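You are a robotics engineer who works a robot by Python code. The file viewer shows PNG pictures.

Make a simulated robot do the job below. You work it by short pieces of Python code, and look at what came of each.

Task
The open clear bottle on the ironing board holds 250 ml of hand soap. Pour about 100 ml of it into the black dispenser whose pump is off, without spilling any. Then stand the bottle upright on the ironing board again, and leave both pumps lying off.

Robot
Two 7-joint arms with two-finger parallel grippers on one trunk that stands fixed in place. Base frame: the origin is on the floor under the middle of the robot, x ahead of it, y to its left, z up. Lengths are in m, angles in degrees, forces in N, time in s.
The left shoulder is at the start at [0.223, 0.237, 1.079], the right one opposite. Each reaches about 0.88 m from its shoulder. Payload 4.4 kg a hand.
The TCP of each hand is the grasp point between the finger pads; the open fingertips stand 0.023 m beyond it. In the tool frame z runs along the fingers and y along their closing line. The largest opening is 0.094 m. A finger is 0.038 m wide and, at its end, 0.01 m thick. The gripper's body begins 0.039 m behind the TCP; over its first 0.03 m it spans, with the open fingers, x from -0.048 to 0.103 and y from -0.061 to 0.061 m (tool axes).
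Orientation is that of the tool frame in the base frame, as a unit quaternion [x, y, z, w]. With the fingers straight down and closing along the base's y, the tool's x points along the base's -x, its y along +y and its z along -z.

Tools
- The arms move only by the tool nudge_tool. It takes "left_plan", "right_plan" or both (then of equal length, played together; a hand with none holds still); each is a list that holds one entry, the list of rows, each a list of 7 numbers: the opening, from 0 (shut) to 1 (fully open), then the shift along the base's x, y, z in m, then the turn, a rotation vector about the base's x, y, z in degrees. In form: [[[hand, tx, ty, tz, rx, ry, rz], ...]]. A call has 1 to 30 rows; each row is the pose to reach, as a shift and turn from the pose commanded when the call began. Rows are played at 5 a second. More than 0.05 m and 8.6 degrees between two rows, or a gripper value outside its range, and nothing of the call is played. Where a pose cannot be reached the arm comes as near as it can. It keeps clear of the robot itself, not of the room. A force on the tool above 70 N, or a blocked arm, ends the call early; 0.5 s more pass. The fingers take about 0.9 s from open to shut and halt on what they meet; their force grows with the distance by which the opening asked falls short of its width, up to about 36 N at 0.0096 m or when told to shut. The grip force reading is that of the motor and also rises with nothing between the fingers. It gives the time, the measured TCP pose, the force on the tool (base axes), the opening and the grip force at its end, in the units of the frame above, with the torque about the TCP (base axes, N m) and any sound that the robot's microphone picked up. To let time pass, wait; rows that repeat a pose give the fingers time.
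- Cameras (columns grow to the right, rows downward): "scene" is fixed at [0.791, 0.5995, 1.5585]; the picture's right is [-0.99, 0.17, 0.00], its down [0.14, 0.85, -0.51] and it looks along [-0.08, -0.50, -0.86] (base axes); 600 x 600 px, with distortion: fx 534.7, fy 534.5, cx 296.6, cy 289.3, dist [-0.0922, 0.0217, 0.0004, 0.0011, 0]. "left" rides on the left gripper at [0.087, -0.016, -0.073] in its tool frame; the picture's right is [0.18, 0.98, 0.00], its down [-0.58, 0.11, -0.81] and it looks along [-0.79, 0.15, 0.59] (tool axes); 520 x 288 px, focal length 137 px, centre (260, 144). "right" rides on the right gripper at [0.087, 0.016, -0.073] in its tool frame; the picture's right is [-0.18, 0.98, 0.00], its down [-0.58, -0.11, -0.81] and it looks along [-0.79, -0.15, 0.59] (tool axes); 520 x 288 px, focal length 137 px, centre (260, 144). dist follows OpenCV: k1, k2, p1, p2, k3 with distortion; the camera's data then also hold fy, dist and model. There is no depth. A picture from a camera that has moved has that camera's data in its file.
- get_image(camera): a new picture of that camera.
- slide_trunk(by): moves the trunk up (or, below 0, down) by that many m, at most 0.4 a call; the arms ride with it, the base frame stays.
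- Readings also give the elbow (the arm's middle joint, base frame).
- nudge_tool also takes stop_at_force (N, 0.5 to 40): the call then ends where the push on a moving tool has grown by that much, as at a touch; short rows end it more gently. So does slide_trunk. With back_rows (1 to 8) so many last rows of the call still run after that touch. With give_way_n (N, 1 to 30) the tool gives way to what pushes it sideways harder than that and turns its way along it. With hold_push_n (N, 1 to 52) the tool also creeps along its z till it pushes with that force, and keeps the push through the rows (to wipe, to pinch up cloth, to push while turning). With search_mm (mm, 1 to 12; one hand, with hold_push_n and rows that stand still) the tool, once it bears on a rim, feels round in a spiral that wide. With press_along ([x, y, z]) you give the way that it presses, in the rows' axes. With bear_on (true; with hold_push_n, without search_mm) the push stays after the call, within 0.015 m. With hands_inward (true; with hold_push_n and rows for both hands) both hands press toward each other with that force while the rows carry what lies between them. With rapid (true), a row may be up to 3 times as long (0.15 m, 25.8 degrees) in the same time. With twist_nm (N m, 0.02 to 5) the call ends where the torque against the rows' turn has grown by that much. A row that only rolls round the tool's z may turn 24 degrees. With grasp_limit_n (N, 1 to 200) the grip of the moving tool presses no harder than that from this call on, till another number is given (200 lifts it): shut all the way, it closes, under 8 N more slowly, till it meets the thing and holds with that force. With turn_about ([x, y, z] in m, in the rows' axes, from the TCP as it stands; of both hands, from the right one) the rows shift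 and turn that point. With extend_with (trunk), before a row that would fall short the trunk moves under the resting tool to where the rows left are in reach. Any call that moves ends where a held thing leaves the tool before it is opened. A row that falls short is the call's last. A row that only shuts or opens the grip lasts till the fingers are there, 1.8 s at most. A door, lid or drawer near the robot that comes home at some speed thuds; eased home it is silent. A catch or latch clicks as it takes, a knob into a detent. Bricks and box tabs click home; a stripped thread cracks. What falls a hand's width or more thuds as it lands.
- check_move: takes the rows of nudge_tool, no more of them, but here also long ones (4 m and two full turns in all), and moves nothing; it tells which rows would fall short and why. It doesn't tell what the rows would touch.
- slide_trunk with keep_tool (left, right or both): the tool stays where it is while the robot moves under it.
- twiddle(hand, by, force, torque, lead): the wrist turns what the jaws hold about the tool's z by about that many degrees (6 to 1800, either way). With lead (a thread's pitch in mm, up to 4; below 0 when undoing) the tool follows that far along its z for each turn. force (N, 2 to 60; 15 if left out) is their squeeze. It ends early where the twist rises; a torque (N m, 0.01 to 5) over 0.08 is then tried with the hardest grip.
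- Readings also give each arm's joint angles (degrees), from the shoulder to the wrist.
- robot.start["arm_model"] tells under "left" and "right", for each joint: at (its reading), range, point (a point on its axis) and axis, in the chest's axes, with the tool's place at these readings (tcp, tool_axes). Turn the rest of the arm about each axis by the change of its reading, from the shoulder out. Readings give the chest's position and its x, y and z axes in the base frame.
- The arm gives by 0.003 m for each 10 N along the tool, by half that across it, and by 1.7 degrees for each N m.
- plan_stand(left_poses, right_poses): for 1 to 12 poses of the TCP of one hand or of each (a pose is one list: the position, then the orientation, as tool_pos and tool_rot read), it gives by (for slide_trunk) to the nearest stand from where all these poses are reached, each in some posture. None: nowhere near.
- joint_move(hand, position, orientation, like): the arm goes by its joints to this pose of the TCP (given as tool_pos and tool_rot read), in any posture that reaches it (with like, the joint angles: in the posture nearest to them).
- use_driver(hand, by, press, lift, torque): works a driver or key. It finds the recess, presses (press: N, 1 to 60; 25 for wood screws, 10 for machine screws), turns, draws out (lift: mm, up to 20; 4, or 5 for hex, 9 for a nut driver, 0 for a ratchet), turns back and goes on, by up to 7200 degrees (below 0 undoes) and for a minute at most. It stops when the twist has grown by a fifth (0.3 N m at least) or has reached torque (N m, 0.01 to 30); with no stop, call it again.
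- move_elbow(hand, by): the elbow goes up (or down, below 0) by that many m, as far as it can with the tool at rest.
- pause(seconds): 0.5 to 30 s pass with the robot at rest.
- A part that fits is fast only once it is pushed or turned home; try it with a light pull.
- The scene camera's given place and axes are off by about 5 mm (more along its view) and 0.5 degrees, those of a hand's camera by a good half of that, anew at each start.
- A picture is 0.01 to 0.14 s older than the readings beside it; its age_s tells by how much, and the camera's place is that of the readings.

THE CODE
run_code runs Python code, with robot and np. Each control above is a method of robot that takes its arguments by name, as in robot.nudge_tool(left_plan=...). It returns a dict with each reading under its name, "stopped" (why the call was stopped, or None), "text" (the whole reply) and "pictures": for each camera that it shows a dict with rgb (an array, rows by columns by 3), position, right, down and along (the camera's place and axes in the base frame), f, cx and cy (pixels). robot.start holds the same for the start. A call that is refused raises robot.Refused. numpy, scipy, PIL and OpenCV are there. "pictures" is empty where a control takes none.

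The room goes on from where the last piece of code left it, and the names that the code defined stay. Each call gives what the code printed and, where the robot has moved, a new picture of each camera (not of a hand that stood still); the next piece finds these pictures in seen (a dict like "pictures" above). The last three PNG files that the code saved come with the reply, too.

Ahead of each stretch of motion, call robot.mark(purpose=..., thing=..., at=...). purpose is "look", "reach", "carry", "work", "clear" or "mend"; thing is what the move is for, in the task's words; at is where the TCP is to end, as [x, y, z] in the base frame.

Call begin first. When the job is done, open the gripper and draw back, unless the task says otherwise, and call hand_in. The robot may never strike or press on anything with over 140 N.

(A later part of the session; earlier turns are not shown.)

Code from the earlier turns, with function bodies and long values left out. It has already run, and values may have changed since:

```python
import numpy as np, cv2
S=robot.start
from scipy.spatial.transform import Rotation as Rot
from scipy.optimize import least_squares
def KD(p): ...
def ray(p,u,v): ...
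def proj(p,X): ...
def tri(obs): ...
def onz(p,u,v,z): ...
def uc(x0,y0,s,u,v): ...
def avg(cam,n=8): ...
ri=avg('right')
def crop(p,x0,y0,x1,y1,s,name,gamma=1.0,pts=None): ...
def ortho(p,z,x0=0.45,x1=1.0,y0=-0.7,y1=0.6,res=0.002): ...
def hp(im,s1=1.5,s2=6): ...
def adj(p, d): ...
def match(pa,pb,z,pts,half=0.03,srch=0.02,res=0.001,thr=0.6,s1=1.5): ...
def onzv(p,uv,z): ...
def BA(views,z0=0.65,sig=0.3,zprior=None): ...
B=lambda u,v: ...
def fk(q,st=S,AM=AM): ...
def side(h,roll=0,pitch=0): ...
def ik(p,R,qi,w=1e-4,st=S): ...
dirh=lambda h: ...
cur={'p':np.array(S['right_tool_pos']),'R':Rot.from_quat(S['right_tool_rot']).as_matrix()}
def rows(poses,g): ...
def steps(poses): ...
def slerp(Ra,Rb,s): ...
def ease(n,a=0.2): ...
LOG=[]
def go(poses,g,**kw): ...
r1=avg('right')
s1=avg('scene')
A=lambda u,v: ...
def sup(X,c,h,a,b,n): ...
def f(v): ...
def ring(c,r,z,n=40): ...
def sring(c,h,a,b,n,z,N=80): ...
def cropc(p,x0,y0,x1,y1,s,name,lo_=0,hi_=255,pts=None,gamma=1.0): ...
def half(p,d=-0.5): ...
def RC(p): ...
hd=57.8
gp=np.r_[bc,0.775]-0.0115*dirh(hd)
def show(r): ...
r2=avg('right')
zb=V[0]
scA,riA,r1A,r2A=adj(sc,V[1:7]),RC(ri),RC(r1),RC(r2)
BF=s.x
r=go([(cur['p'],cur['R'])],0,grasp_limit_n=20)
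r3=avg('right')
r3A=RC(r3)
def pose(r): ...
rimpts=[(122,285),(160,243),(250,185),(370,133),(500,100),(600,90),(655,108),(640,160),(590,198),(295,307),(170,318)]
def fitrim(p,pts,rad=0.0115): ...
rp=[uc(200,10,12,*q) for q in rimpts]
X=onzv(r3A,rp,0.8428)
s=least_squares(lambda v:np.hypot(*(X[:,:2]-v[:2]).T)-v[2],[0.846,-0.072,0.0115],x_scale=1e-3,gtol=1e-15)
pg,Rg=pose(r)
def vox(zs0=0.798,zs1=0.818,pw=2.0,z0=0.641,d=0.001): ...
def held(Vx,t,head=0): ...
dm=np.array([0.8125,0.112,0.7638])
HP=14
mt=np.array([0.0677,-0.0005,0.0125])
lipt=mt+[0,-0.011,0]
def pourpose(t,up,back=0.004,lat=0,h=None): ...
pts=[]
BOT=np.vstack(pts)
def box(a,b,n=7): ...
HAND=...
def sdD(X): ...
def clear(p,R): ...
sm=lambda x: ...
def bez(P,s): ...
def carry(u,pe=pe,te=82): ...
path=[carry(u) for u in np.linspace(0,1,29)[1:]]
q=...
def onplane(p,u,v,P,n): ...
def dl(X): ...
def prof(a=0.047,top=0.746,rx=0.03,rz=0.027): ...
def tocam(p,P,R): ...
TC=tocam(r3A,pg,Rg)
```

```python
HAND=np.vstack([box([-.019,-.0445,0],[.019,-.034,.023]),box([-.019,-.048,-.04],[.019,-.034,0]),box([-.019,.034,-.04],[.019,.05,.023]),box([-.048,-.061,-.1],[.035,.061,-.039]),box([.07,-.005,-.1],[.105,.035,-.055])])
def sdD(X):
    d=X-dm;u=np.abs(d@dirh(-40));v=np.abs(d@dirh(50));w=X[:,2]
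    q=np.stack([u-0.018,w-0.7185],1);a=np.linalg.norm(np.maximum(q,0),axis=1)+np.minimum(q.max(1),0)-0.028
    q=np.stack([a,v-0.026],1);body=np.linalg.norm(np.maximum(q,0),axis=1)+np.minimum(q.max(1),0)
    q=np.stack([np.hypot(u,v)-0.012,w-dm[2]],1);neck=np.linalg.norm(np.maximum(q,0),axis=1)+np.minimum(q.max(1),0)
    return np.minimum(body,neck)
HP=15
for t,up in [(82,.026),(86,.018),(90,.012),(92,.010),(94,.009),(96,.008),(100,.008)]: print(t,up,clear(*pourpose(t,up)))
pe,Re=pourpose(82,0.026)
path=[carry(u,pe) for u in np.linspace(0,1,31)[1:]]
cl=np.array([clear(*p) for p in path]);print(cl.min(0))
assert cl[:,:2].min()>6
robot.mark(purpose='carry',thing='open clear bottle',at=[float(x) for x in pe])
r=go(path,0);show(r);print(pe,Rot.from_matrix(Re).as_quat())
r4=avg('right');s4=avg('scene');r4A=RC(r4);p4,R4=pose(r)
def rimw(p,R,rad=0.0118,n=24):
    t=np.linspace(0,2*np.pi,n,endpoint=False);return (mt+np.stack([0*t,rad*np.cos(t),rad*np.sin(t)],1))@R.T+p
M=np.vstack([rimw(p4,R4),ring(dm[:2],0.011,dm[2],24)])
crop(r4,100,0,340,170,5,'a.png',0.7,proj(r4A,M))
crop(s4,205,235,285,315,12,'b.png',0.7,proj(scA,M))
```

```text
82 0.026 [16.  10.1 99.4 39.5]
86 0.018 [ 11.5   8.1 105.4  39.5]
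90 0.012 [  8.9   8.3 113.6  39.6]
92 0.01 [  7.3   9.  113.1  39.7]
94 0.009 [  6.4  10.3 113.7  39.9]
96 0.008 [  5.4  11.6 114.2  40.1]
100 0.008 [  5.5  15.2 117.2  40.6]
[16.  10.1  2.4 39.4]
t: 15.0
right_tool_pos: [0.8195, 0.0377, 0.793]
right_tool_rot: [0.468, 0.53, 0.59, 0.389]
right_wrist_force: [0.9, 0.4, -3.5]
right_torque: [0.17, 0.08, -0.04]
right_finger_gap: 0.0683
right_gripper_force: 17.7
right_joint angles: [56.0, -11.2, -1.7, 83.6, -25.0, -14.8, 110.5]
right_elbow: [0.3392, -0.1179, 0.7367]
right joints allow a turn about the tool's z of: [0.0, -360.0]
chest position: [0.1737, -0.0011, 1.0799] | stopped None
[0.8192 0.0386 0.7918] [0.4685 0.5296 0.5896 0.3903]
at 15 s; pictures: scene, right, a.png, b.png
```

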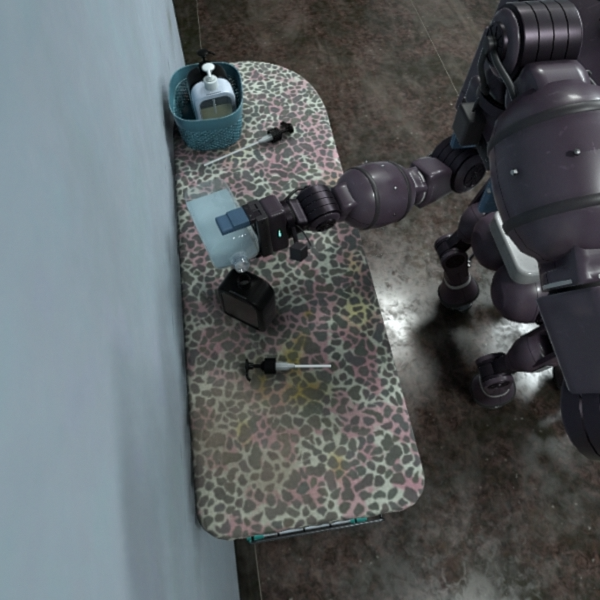

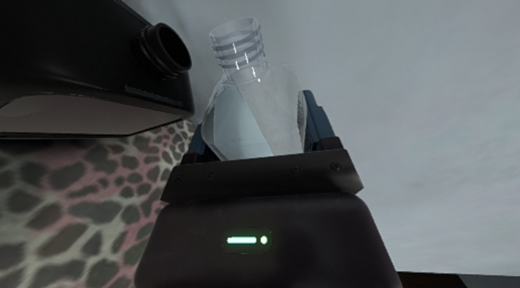

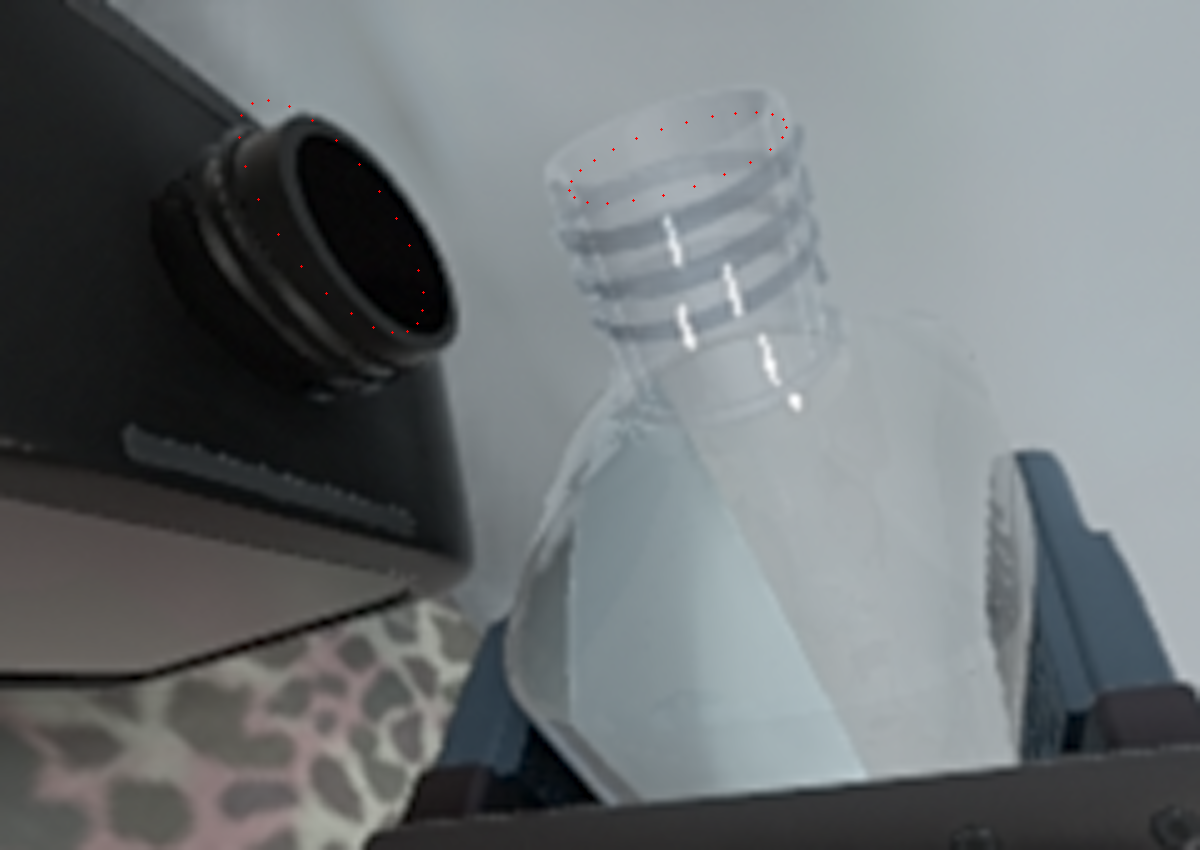

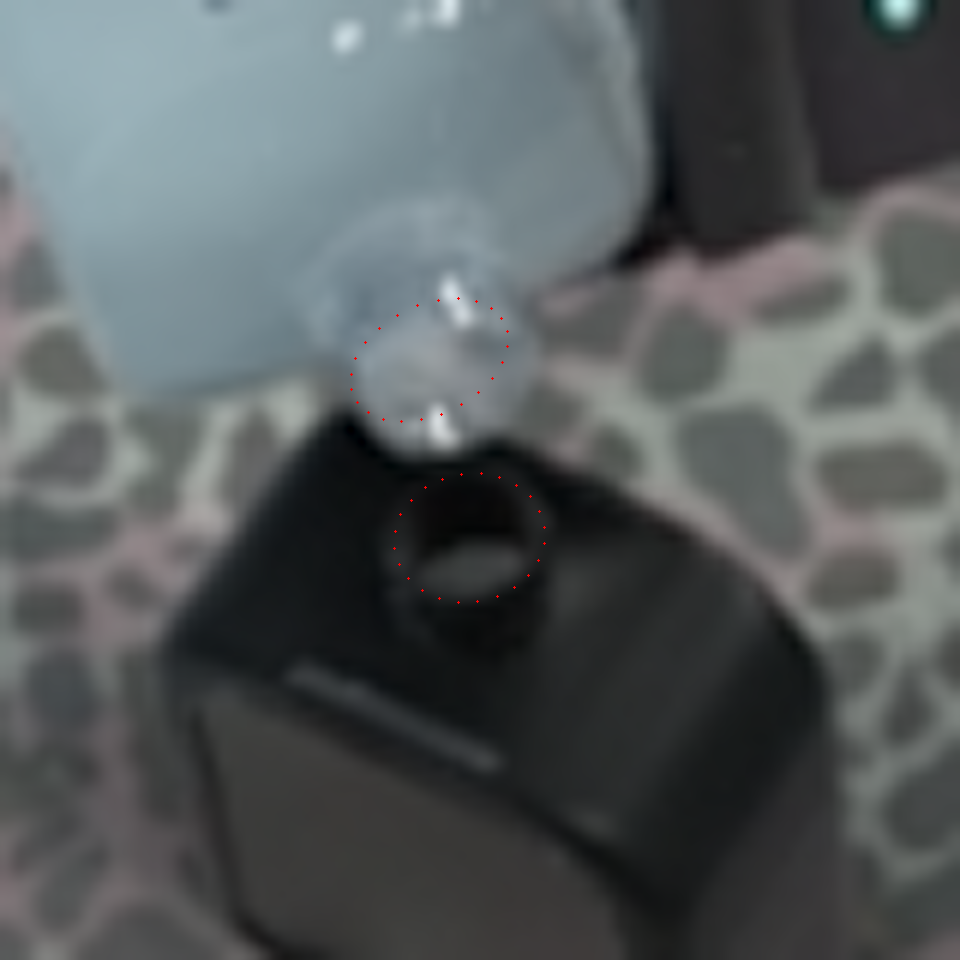

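```python
print(tocam(r4,p4,R4)['position'],tocam(r3,pg,Rg)['position'],tocam(r2,*pose(LOG[1]))['position'],tocam(r1,*pose(LOG[0]))['position'],tocam(ri,*pose(S))['position'])
grid3=[(x,y) for x in np.arange(0.66,0.92,0.015) for y in np.arange(-0.1,0.12,0.015)]
M4=match(scA,r4A,zb,grid3,half=0.015,srch=0.008,thr=0.75);print(len(M4))
X4=onzv(scA,[m[0] for m in M4],zb);U4=np.array([m[1] for m in M4])
s=least_squares(lambda d:np.r_[((proj(adj(r4A,d),X4)-U4)/0.3).ravel(),d/[.002,.002,.002,.2,.2,.2]],np.zeros(6),loss='soft_l1',x_scale=[.001]*3+[.1]*3);print(s.x,np.median(abs(s.fun))*.3);r4B=adj(r4A,s.x)
print(r4B['position']-r4A['position'])
s4=avg('scene',16)
crop(r4,135,12,205,82,14,'a.png',0.5)
cropc(r4,200,10,285,95,12,'b.png',100,170)
cropc(s4,225,248,265,293,22,'c.png',0,170,gamma=0.8)
```

```text
[ 0.0885  0.0156 -0.074 ] [ 0.0866  0.0158 -0.0751] [ 0.0859  0.0163 -0.0733] [ 0.0869  0.0159 -0.0717] [ 0.089   0.0167 -0.0725]
23
[-0.0019 -0.0009  0.0001  0.0153 -0.3068  0.0425] 0.1212713843584794
[ 0.0005  0.0013 -0.0016]
at 15 s; pictures: a.png, b.png, c.png
```

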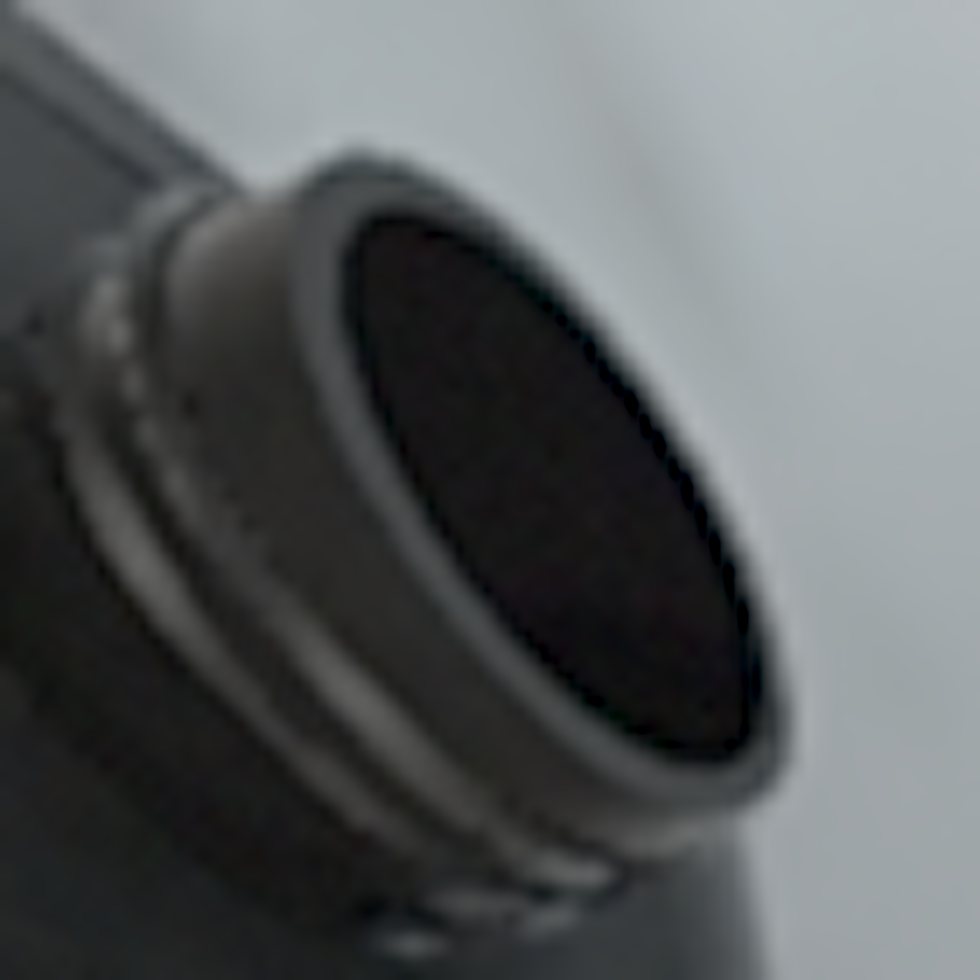

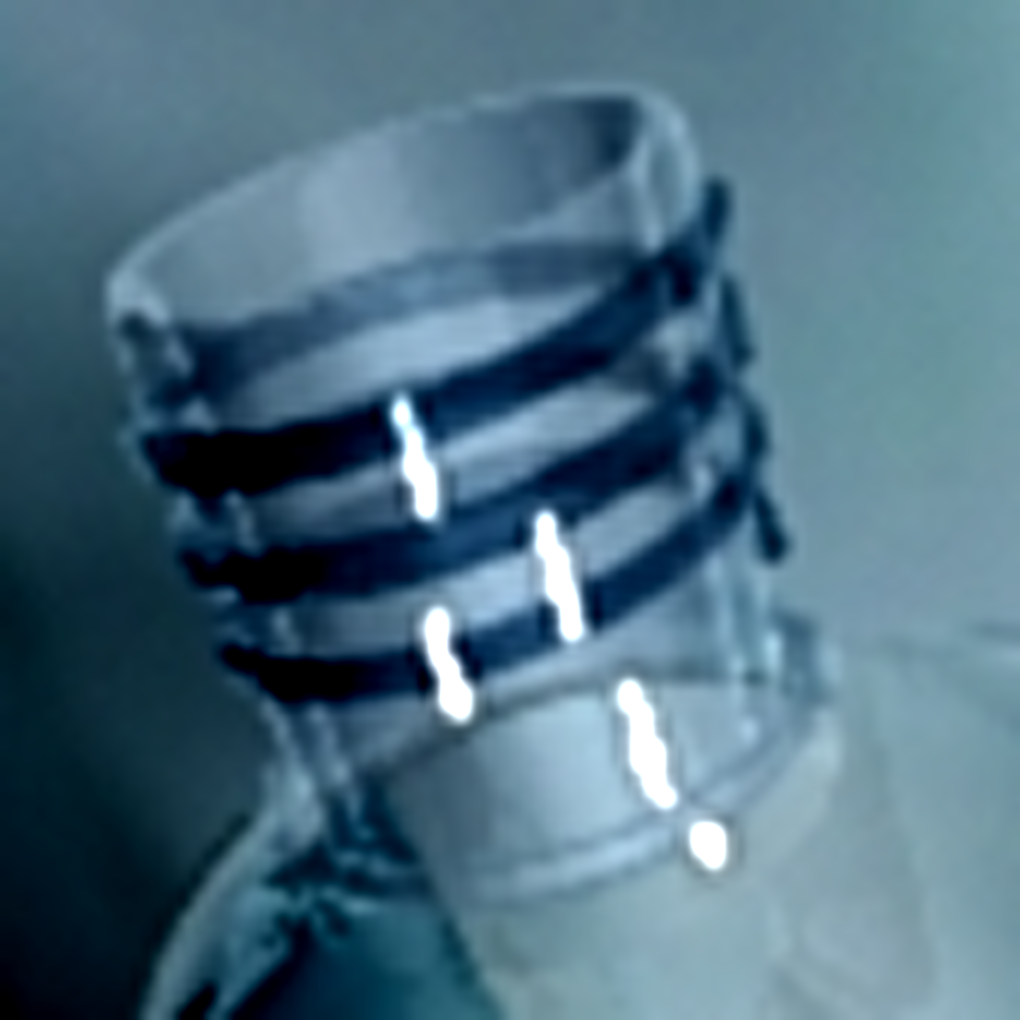

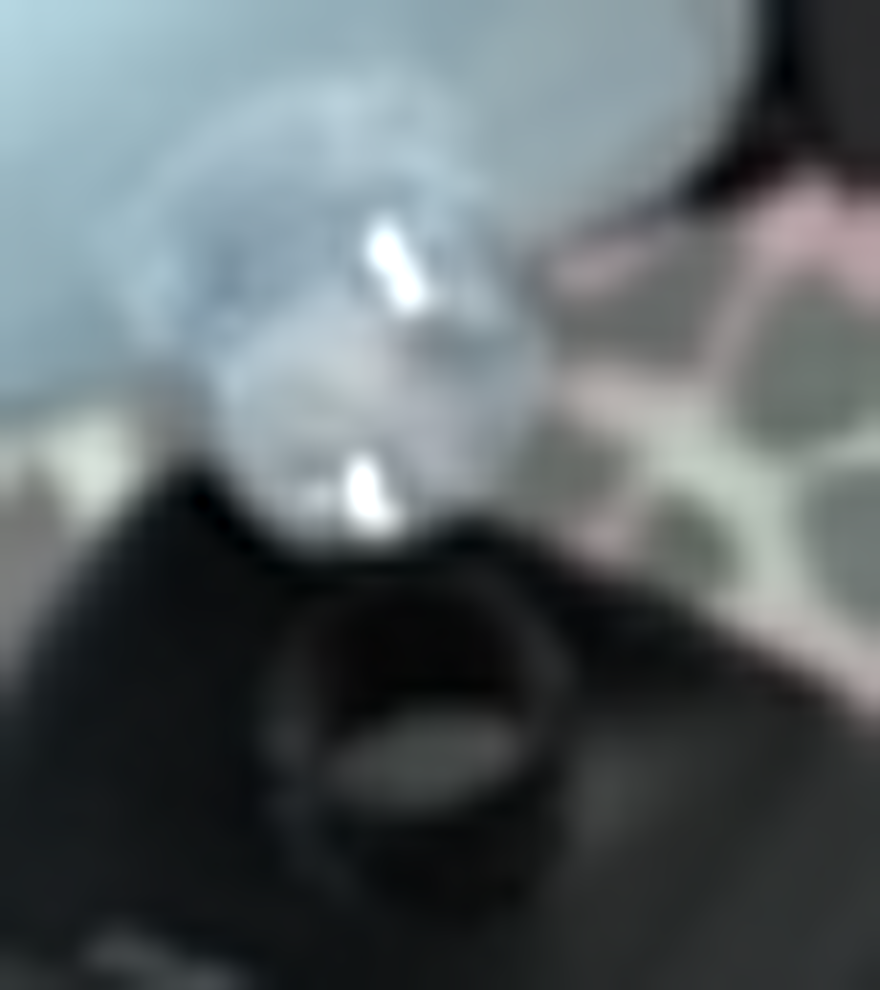

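```python
def circ(c,e1,e2,rad,n=720):
    t=np.linspace(0,2*np.pi,n,endpoint=False);return c+rad*(np.outer(np.cos(t),e1)+np.outer(np.sin(t),e2))
def cres(p,C,pts):
    U=proj(p,C);m=U.mean(0);out=[]
    for q in pts:
        d=np.linalg.norm(U-q,axis=1);i=d.argmin();t=U[(i+1)%len(U)]-U[i-1];t/=np.linalg.norm(t)
        out.append(t[0]*(q[1]-U[i,1])-t[1]*(q[0]-U[i,0]))
    return np.array(out)
ex,ey,ez=np.eye(3)
dOutR=[uc(135,12,14,*q) for q in [(360,155),(440,182),(540,262),(640,378),(730,520),(780,660),(785,745),(745,800),(670,806),(580,765),(480,672),(390,545),(320,400),(290,270),(305,190)]]
dInR=[uc(135,12,14,*q) for q in [(390,210),(345,250),(350,350),(410,500),(500,625),(600,720),(700,765),(750,735),(460,228)]]
dOutS=[uc(225,248,22,*q) for q in [(265,720),(300,620),(430,570),(530,605),(570,680)]]
dInS=[uc(225,248,22,*q) for q in [(310,700),(410,815),(490,790),(530,680),(420,600),(340,795)]]
bOutR=[uc(200,10,12,*q) for q in [(106,290),(150,238),(250,177),(370,127),(500,93),(600,83),(660,97),(680,125)]]
bInR=[uc(200,10,12,*q) for q in [(640,115),(620,165),(570,198)]]+[uc(200,10,12,*q) for q in [(135,280),(165,305),(295,297)]]
bOutS=[uc(225,248,22,*q) for q in [(250,510),(300,548),(370,553),(440,530),(510,470),(548,385),(530,335)]]
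def fit2(camR,camS,R):
    fd=lambda v:np.r_[cres(camR,circ(v[:3],ex,ey,v[3]),dOutR),cres(camR,circ(v[:3],ex,ey,v[4]),dInR),cres(camS,circ(v[:3],ex,ey,v[3]),dOutS),cres(camS,circ(v[:3],ex,ey,v[4]),dInS)]
    a=least_squares(fd,np.r_[dm,.0115,.0095],x_scale=1e-3,diff_step=1e-5)
    fb=lambda v:np.r_[cres(camR,circ(v[:3],R[:,1],R[:,2],v[3]),bOutR),cres(camR,circ(v[:3],R[:,1],R[:,2],v[4]),bInR),cres(camS,circ(v[:3],R[:,1],R[:,2],v[3]),bOutS)]
    b=least_squares(fb,np.r_[p4+R@mt,.0125,.011],x_scale=1e-3,diff_step=1e-5)
    print('disp',a.x,np.std(a.fun));print('bottle',b.x,np.std(b.fun),'tool',R.T@(b.x[:3]-p4),'vs cmd',R.T@(b.x[:3]-cur['p']))
    d=b.x[:3]-R[:,1]*b.x[4]-a.x[:3];print('lip: fwd,lat,up',np.array([d@dirh(HP+90),d@dirh(HP),d[2]]))
    return a.x,b.x
fit2(r4A,scA,cur['R']);DF,BM=fit2(r4B,scA,cur['R'])
M=np.vstack([circ(DF[:3],ex,ey,DF[3],30),circ(BM[:3],R4[:,1],R4[:,2],BM[3],30)])
crop(r4,120,0,290,110,6,'a.png',0.7,proj(r4B,M))
cropc(s4,225,248,265,293,22,'c.png',0,170,proj(scA,M),gamma=0.8)
```

```text
disp [0.8141 0.1098 0.7656 0.0115 0.0097] 0.8386301670466734
bottle [0.8124 0.1078 0.8015 0.013  0.0112] 0.7933396281648605 tool [ 0.07   -0.0013  0.0112] vs cmd [0.0693 0.0001 0.0113]
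lip: fwd,lat,up [ 0.0001 -0.0022  0.0248]
disp [0.8133 0.1112 0.7644 0.0114 0.0096] 0.49566924228918496
bottle [0.8115 0.1091 0.8    0.0126 0.0111] 0.3512654225155805 tool [ 0.0713 -0.003   0.0108] vs cmd [ 0.0705 -0.0016  0.0108]
lip: fwd,lat,up [-0.     -0.0022  0.0246]
at 15 s; pictures: a.png, c.png
```

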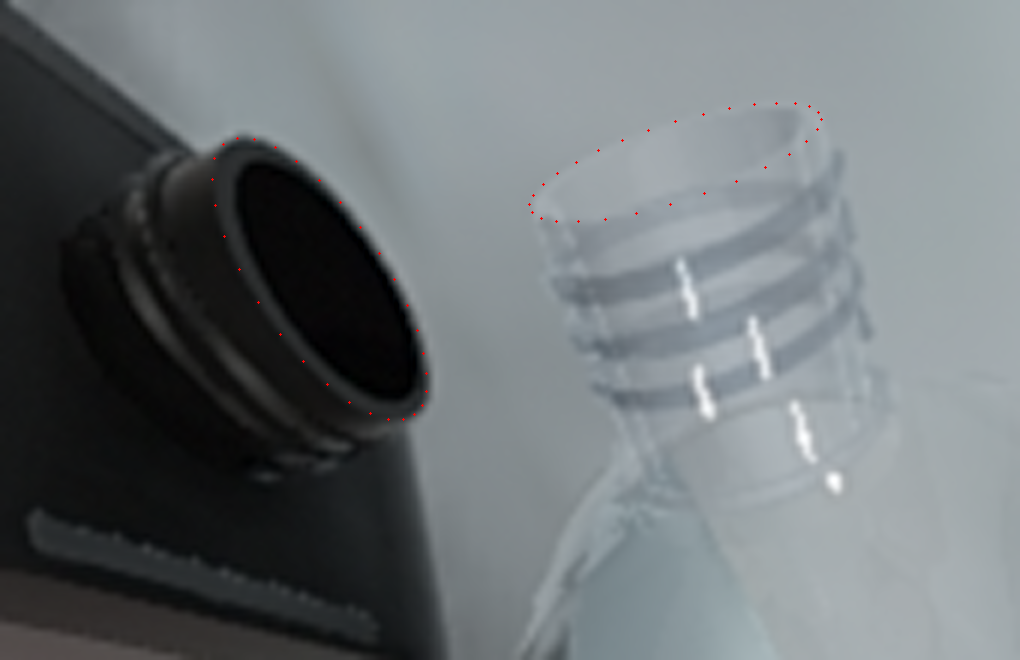

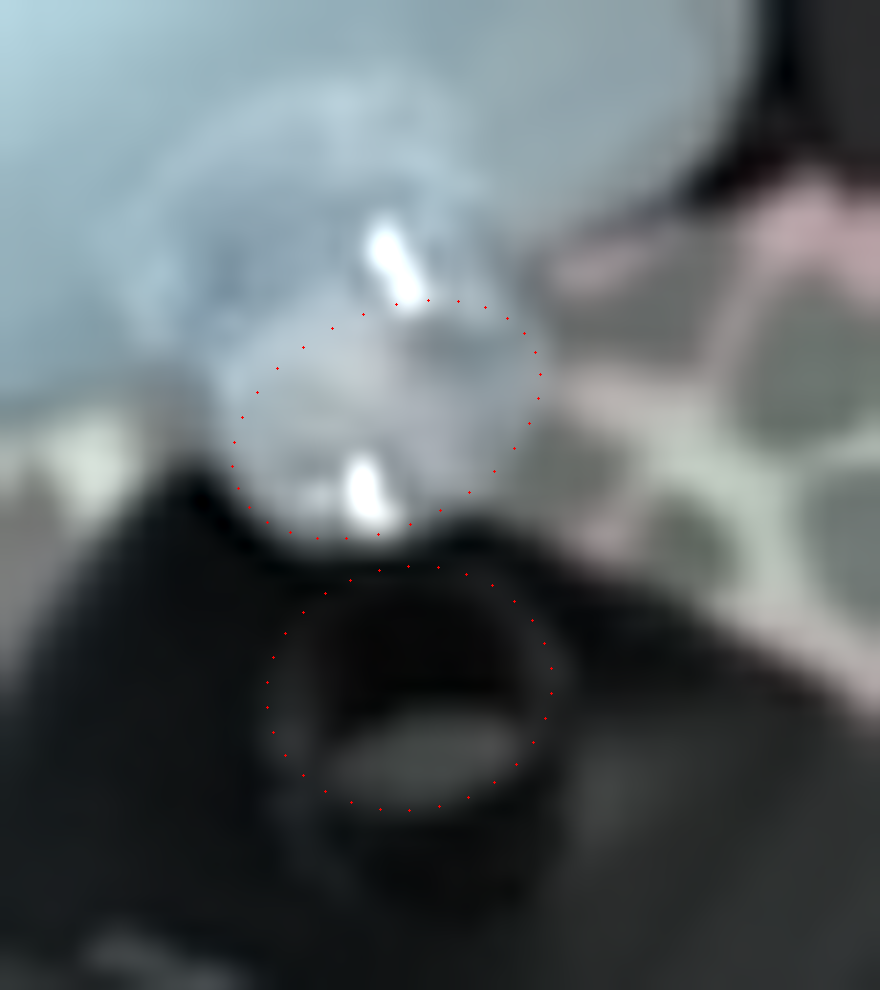

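```python
dm=np.array([0.8130,0.1112,0.7644]);mt0=mt.copy();mt=np.array([0.0705,-0.0016,0.0110]);lipt=mt+[0,-0.011,0];BOT=BOT+(mt-mt0);HAND=HAND+(mt-mt0)
TC=tocam(r4B,cur['p'],cur['R'])   # hand camera in the commanded tool frame
def camat(p,R,img=None):
    q=dict(TC);q['position']=R@TC['position']+p
    for k in('right','down','along'):q[k]=R@TC[k]
    if img is not None:q['rgb']=img['rgb'];q['rgbf']=img.get('rgbf',img['rgb'].astype(float))
    return q
Vx=vox(pw=2,z0=0.6415);Vx[:,2]*=250/Vx[Vx[:,0]<BF[6]-0.8428,2].sum();print(Vx[:,2].sum())
def volL(t,L):
    t=np.radians(t);h=Vx[:,0]*np.cos(t)+Vx[:,1]*np.sin(t);return (Vx[:,2]*np.clip((L-h)/0.001+.5,0,1)).sum()
from scipy.optimize import brentq
def level(t,Vv): return brentq(lambda L:volL(t,L)-Vv,-0.25,0.1)
zs=np.arange(0.6415,0.8428,0.0004);tt=np.linspace(0,2*np.pi,720,endpoint=False)
Rb=(np.abs(np.cos(tt)/BF[4])**BF[5]+np.abs(np.sin(tt)/BF[3])**BF[5])**(-1/BF[5])
kk=np.sqrt(1-np.clip((zs-0.798)/0.02,0,1)**2);RR=0.0107+np.outer(kk,Rb-0.0107)
WALL=np.stack([np.repeat(zs[:,None]-0.8428,720,1),RR*np.cos(tt),RR*np.sin(tt)],-1)
def wline(t,L):
    t=np.radians(t);h=WALL[...,0]*np.cos(t)+WALL[...,1]*np.sin(t)-L
    m=h*np.roll(h,1,1)<0;m[np.arange(len(zs))%8!=0]&=(zs[np.arange(len(zs))%8!=0]>0.812)[:,None]
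    return WALL[m]+mt
L=level(82,250);print(L)
W=wline(82,L)
crop(r4,190,60,320,170,8,'a.png',0.9,proj(TC,W))
crop(s4,175,170,285,290,8,'b.png',0.9,proj(scA,W@cur['R'].T+cur['p']))
for t,up in [(86,.018),(89,.013),(92,.010),(94,.009),(96,.008),(100,.008)]: print(t,up,clear(*pourpose(t,up,0.0035)))
for t in (90,91,92,93,94,95,96,97,98,99,100): print(t,np.round(held(Vx,t)),np.round(held(Vx,t,0.003)))
```

```text
882.0007455036812
-0.02889964542840104
86 0.018 [ 11.9   8.1 106.   39.1]
89 0.013 [  9.4   7.9 111.6  39.2]
92 0.01 [  7.3   9.  113.7  39.4]
94 0.009 [  6.4  10.3 114.3  39.5]
96 0.008 [  5.4  11.5 114.8  39.7]
100 0.008 [  5.5  15.2 117.8  40.2]
90 [282. 282.] [326. 326.]
91 [253. 259.] [297. 303.]
92 [224. 237.] [268. 281.]
93 [195. 214.] [239. 258.]
94 [167. 192.] [210. 236.]
95 [140. 170.] [182. 214.]
96 [114. 149.] [155. 192.]
97 [ 91. 129.] [128. 171.]
98 [ 74. 112.] [106. 150.]
99 [61. 98.] [ 89. 133.]
100 [51. 87.] [ 75. 118.]
at 15 s; pictures: a.png, b.png
```

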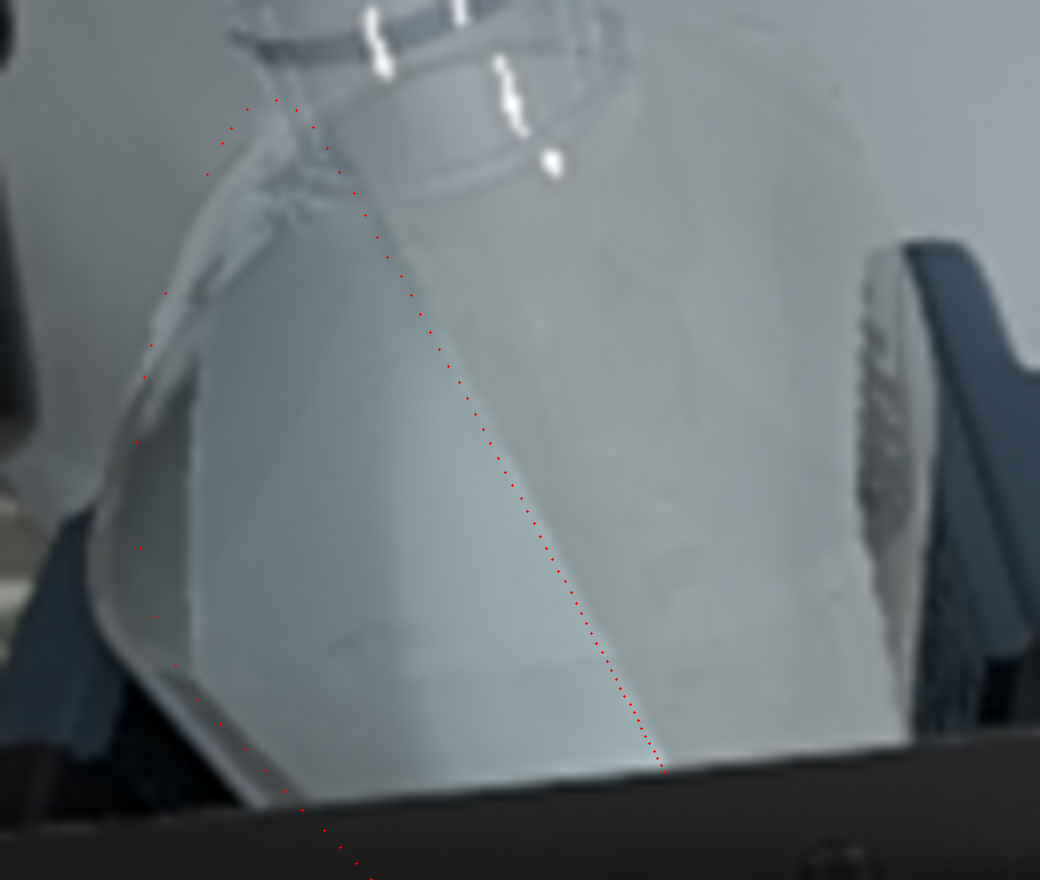

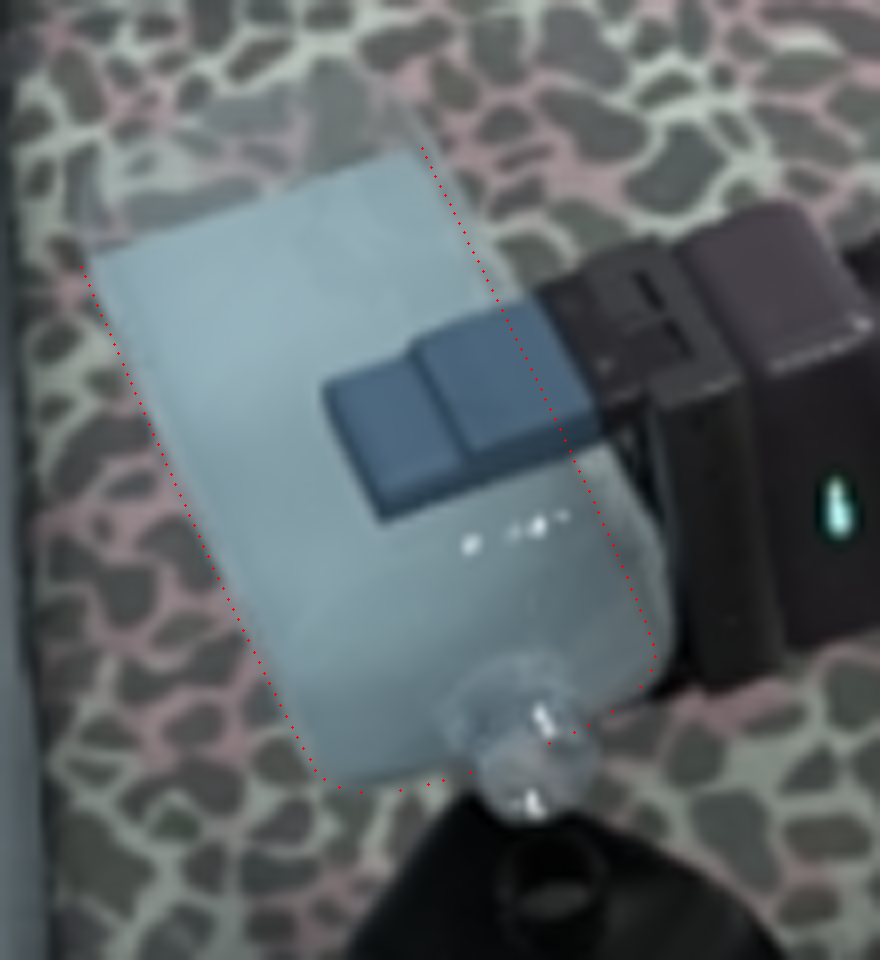

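```python
upf=lambda t:float(np.interp(t,[82,86,89,92,94,96],[.0246,.018,.013,.010,.009,.008]))
TIL=82
pa=cur['p'].copy();off=pa-pourpose(82,upf(82),0.0035)[0];print(off)
path=[]
for s in ease(8,0.4):
    t=82+7*s;p,R=pourpose(t,upf(t),0.0035);path.append((p+off*(1-s),R))
robot.mark(purpose='work',thing='hand soap into the black dispenser',at=[float(x) for x in pourpose(96,.008,.0035)[0]])
r=go(path,0);TIL=89;show(r)
w0=robot.pause(seconds=2);show(w0);print(cur['p'],Rot.from_matrix(cur['R']).as_quat())
def tiltof(r): return np.degrees(np.arccos(pose(r)[1][2,0]))
print(tiltof(r),tiltof(w0))
r5=avg('right');s5=avg('scene')
def over(rr,ss,Vv,t):
    c=camat(cur['p'],cur['R']);W=wline(t,level(t,Vv))@cur['R'].T+cur['p']
    M=np.vstack([circ(dm,ex,ey,0.0114,30),rimw(cur['p'],cur['R'],0.0126),W])
    crop(rr,140,0,320,170,6,'a.png',0.7,proj(c,M))
    crop(ss,175,160,295,335,6,'b.png',0.7,proj(scA,M))
over(r5,s5,250,89)
```

```text
[-0.0026  0.0028  0.0001]
t: 16.8
right_tool_pos: [0.8236, 0.0387, 0.7888]
right_tool_rot: [0.435, 0.557, 0.565, 0.426]
right_wrist_force: [0.3, -0.7, -2.7]
right_torque: [0.14, 0.05, 0.02]
right_finger_gap: 0.0683
right_gripper_force: 18.0
right_joint angles: [56.3, -9.4, -3.2, 82.5, -29.6, -14.6, 110.3]
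right_elbow: [0.3451, -0.1259, 0.7357]
right joints allow a turn about the tool's z of: [0.0, -360.0]
chest position: [0.1752, -0.0003, 1.0809] | stopped None
t: 19.0
right_tool_pos: [0.8235, 0.0387, 0.7886]
right_tool_rot: [0.435, 0.557, 0.565, 0.426]
right_wrist_force: [0.2, -0.1, -4.7]
right_mean force: [-0.09, 0.07, -2.97]
right_torque: [0.14, 0.05, -0.01]
right_finger_gap: 0.0683
right_gripper_force: 17.6
right_joint angles: [56.3, -9.4, -3.2, 82.5, -29.6, -14.6, 110.3]
right_elbow: [0.3451, -0.1259, 0.7357]
chest position: [0.1752, -0.0003, 1.0809] | stopped None
[0.8216 0.0367 0.7888] [0.4353 0.5572 0.5647 0.4255]
89.02689739256947 89.02689739256947
at 20 s; pictures: scene, right, a.png, b.png
```

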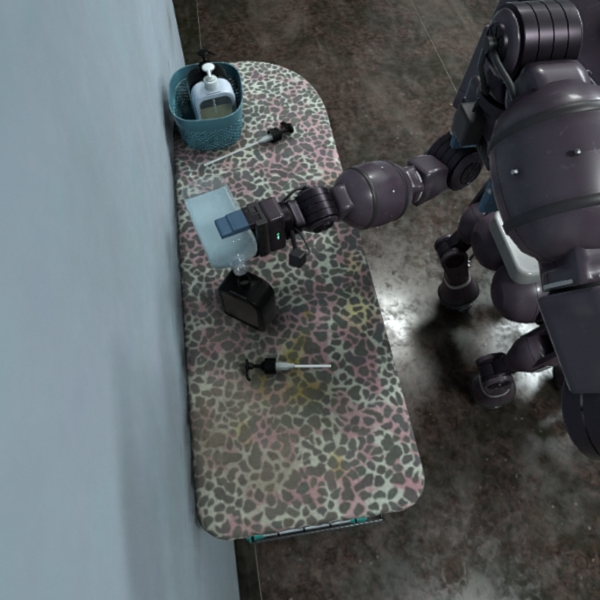

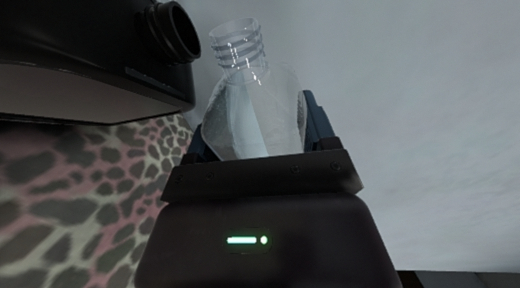

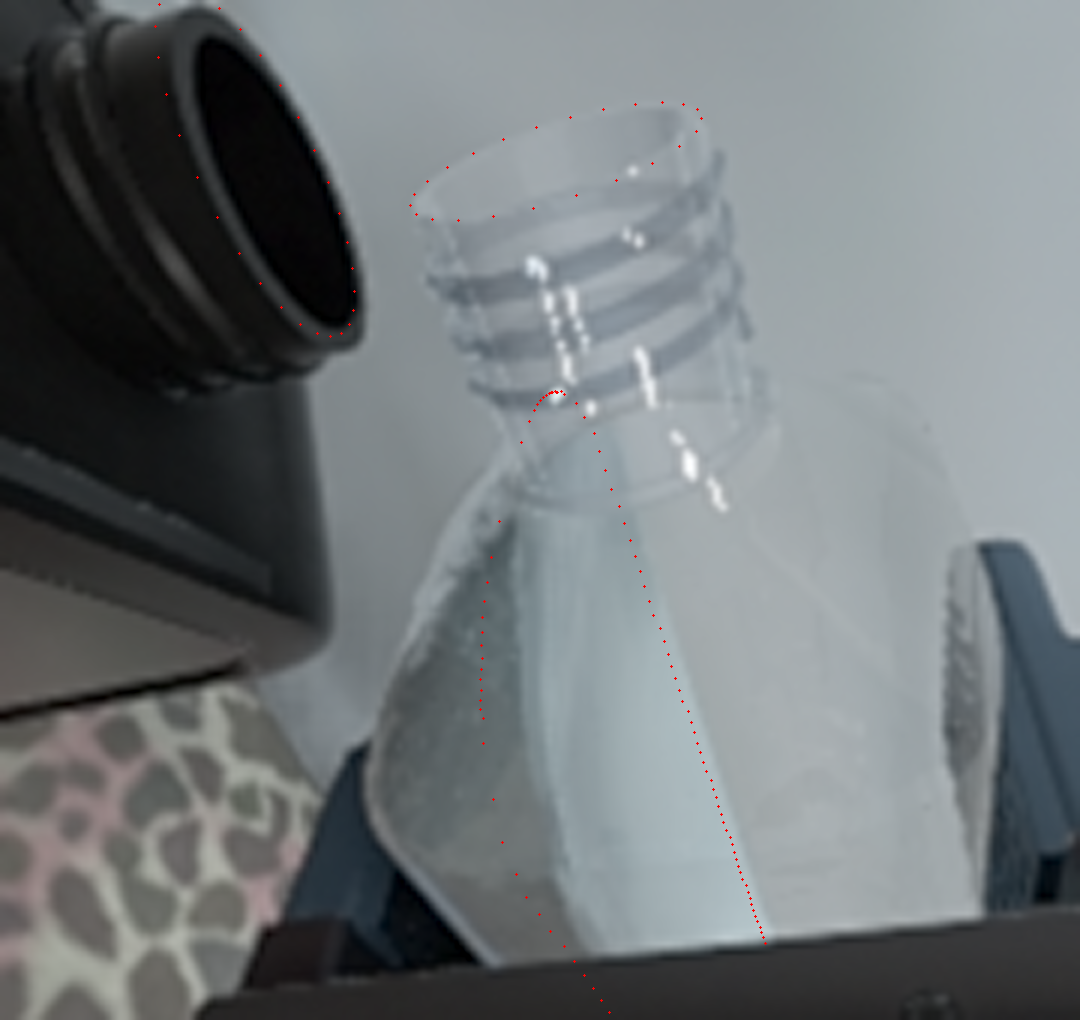

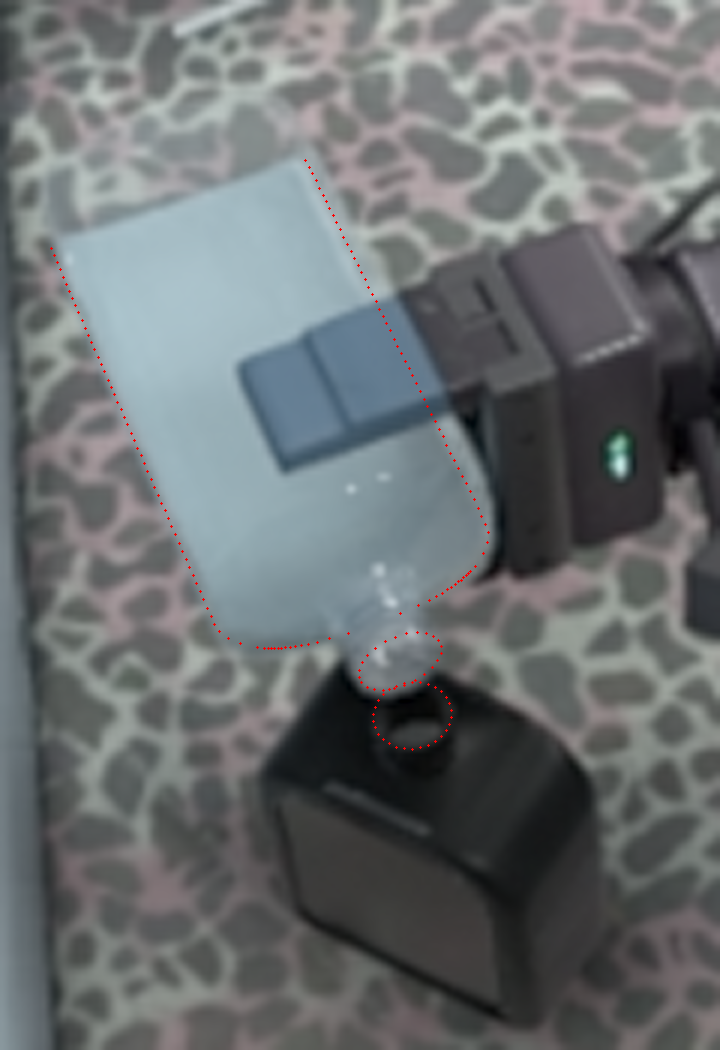

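```python
def offs(outp,inp):
    c=camat(cur['p'],cur['R'])
    fd=lambda v:np.r_[cres(c,circ(dm+v,ex,ey,DF[3]),outp),cres(c,circ(dm+v,ex,ey,DF[4]),inp),(v@dirh(HP))/0.003]
    a=least_squares(lambda v:fd(v-1),np.ones(3),x_scale=1e-3,diff_step=1e-5);d=cur['p']+cur['R']@lipt-(dm+a.x-1)
    print('res',np.std(a.fun),'lip fwd,lat,up',np.array([d@dirh(HP+90),d@dirh(HP),d[2]]))
E=lambda l:[uc(140,0,6,*q) for q in l]
offs(E([(197,6),(240,35),(290,105),(330,185),(358,265),(366,320),(345,352),(290,333),(240,265),(198,170),(172,60)]),E([(207,37),(194,75),(215,165),(255,250),(300,310),(335,326)]))
crop(r5,140,0,260,90,9,'a.png',0.7)
cropc(s5,225,248,265,293,22,'c.png',0,170,proj(scA,np.vstack([circ(dm,ex,ey,0.0114,30),rimw(cur['p'],cur['R'],0.0126)])),gamma=0.8)
```

```text
res 0.5758755146996949 lip fwd,lat,up [-0.0024  0.0012  0.0122]
at 20 s; pictures: a.png, c.png
```

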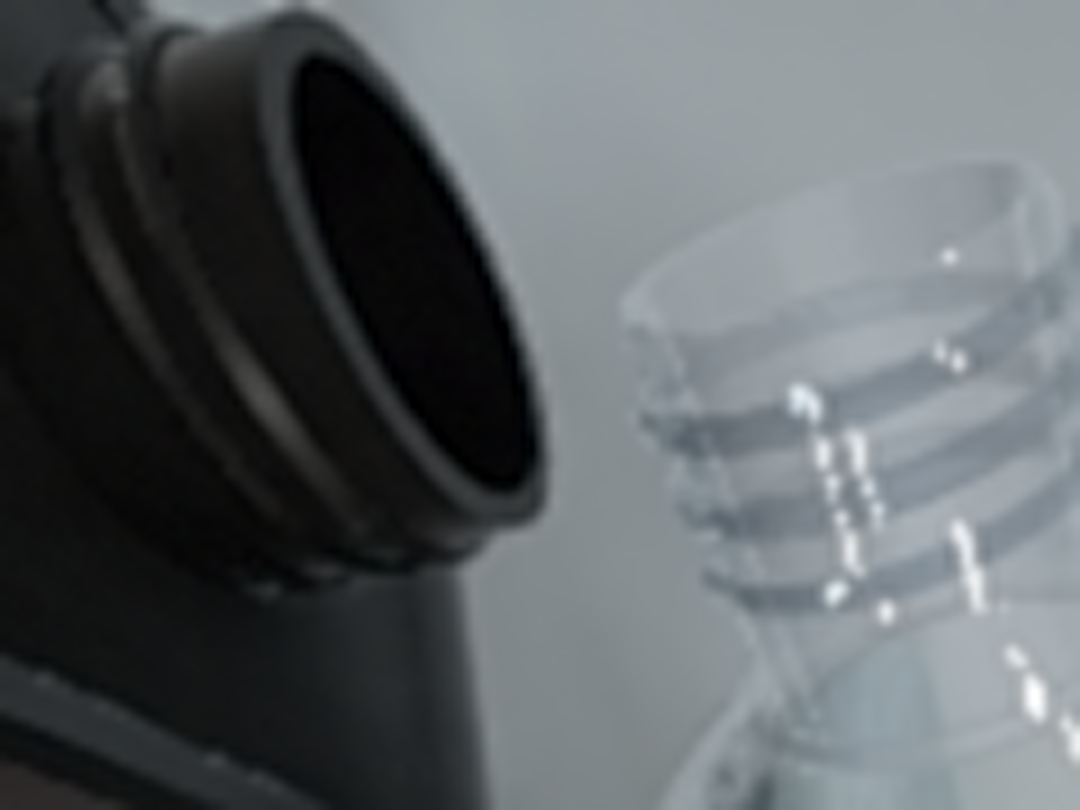

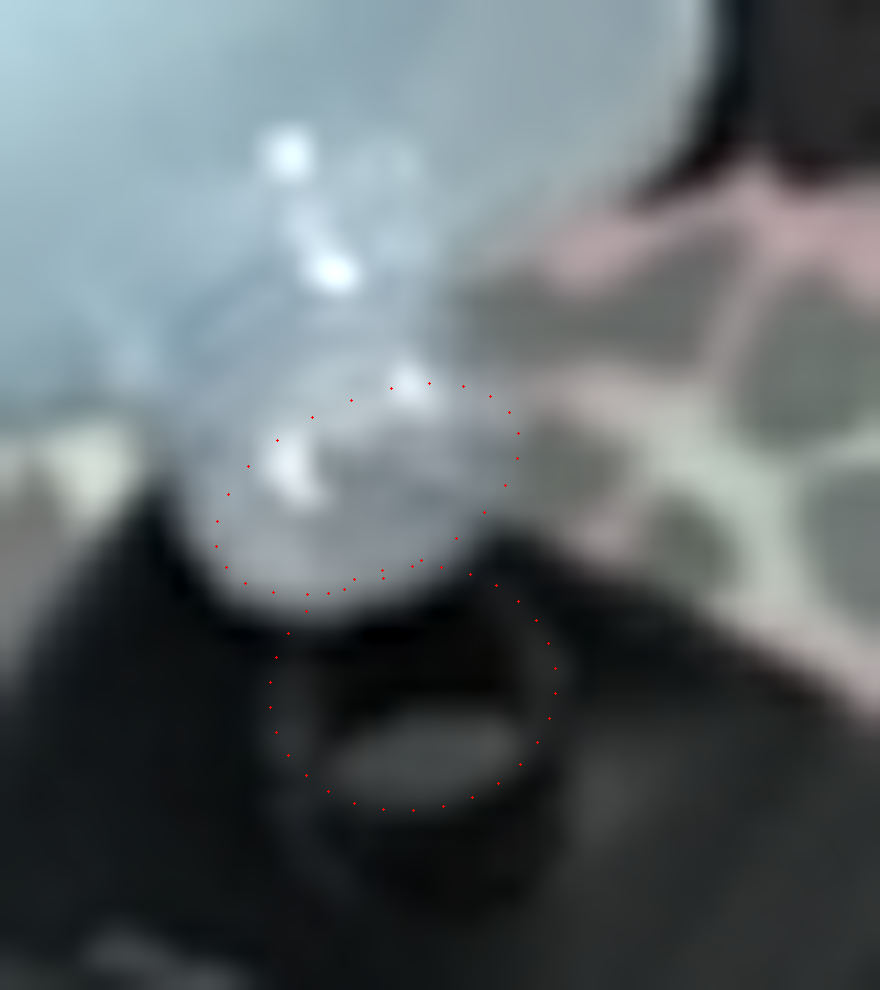

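```python
BK,LT=0.0035,0.0
def tiltpath(t1,n,bk=None,lt=None):
    bk=BK if bk is None else bk;lt=LT if lt is None else lt
    return [pourpose(TIL+(t1-TIL)*s,upf(TIL+(t1-TIL)*s)+0.0005*(s if LT==0 else 1),BK+(bk-BK)*s,LT+(lt-LT)*s) for s in ease(n,0.3)]
r=go(tiltpath(93.5,9,0.004,-0.001),0);TIL,BK,LT=93.5,0.004,-0.001
a1=robot.get_image(camera='right')['pictures']['right']
w=robot.pause(seconds=1.5)
a2=robot.get_image(camera='right')['pictures']['right'];b2=robot.get_image(camera='scene')['pictures']['scene']
show(r);show(w);print(tiltof(w),cur['p'])
crop(a1,140,0,320,170,5,'a.png',0.7);crop(a2,140,0,320,170,6,'b.png',0.7);crop(b2,205,240,295,335,10,'c.png',0.7)
```

```text
t: 22.6
right_tool_pos: [0.8221, 0.036, 0.7891]
right_tool_rot: [0.415, 0.574, 0.547, 0.445]
right_wrist_force: [0.8, 0.3, -3.2]
right_torque: [0.11, 0.08, 0.01]
right_finger_gap: 0.0683
right_gripper_force: 18.0
right_joint angles: [56.2, -8.5, -4.4, 83.1, -30.7, -15.8, 108.2]
right_elbow: [0.3472, -0.1308, 0.7352]
right joints allow a turn about the tool's z of: [10.0, -360.0]
chest position: [0.1752, -0.0004, 1.0809] | stopped None
t: 24.1
right_tool_pos: [0.8222, 0.0359, 0.7891]
right_tool_rot: [0.415, 0.574, 0.547, 0.445]
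right_wrist_force: [0.2, 0.5, -2.4]
right_mean force: [-0.09, 0.1, -2.67]
right_torque: [0.14, 0.08, -0.01]
right_finger_gap: 0.0683
right_gripper_force: 18.0
right_joint angles: [56.3, -8.5, -4.4, 83.1, -30.7, -15.8, 108.2]
right_elbow: [0.3472, -0.1308, 0.7352]
chest position: [0.1752, -0.0003, 1.0809] | stopped None
93.26250047710337 [0.8205 0.037  0.791 ]
at 24 s; pictures: scene, right, a.png, b.png, c.png
```

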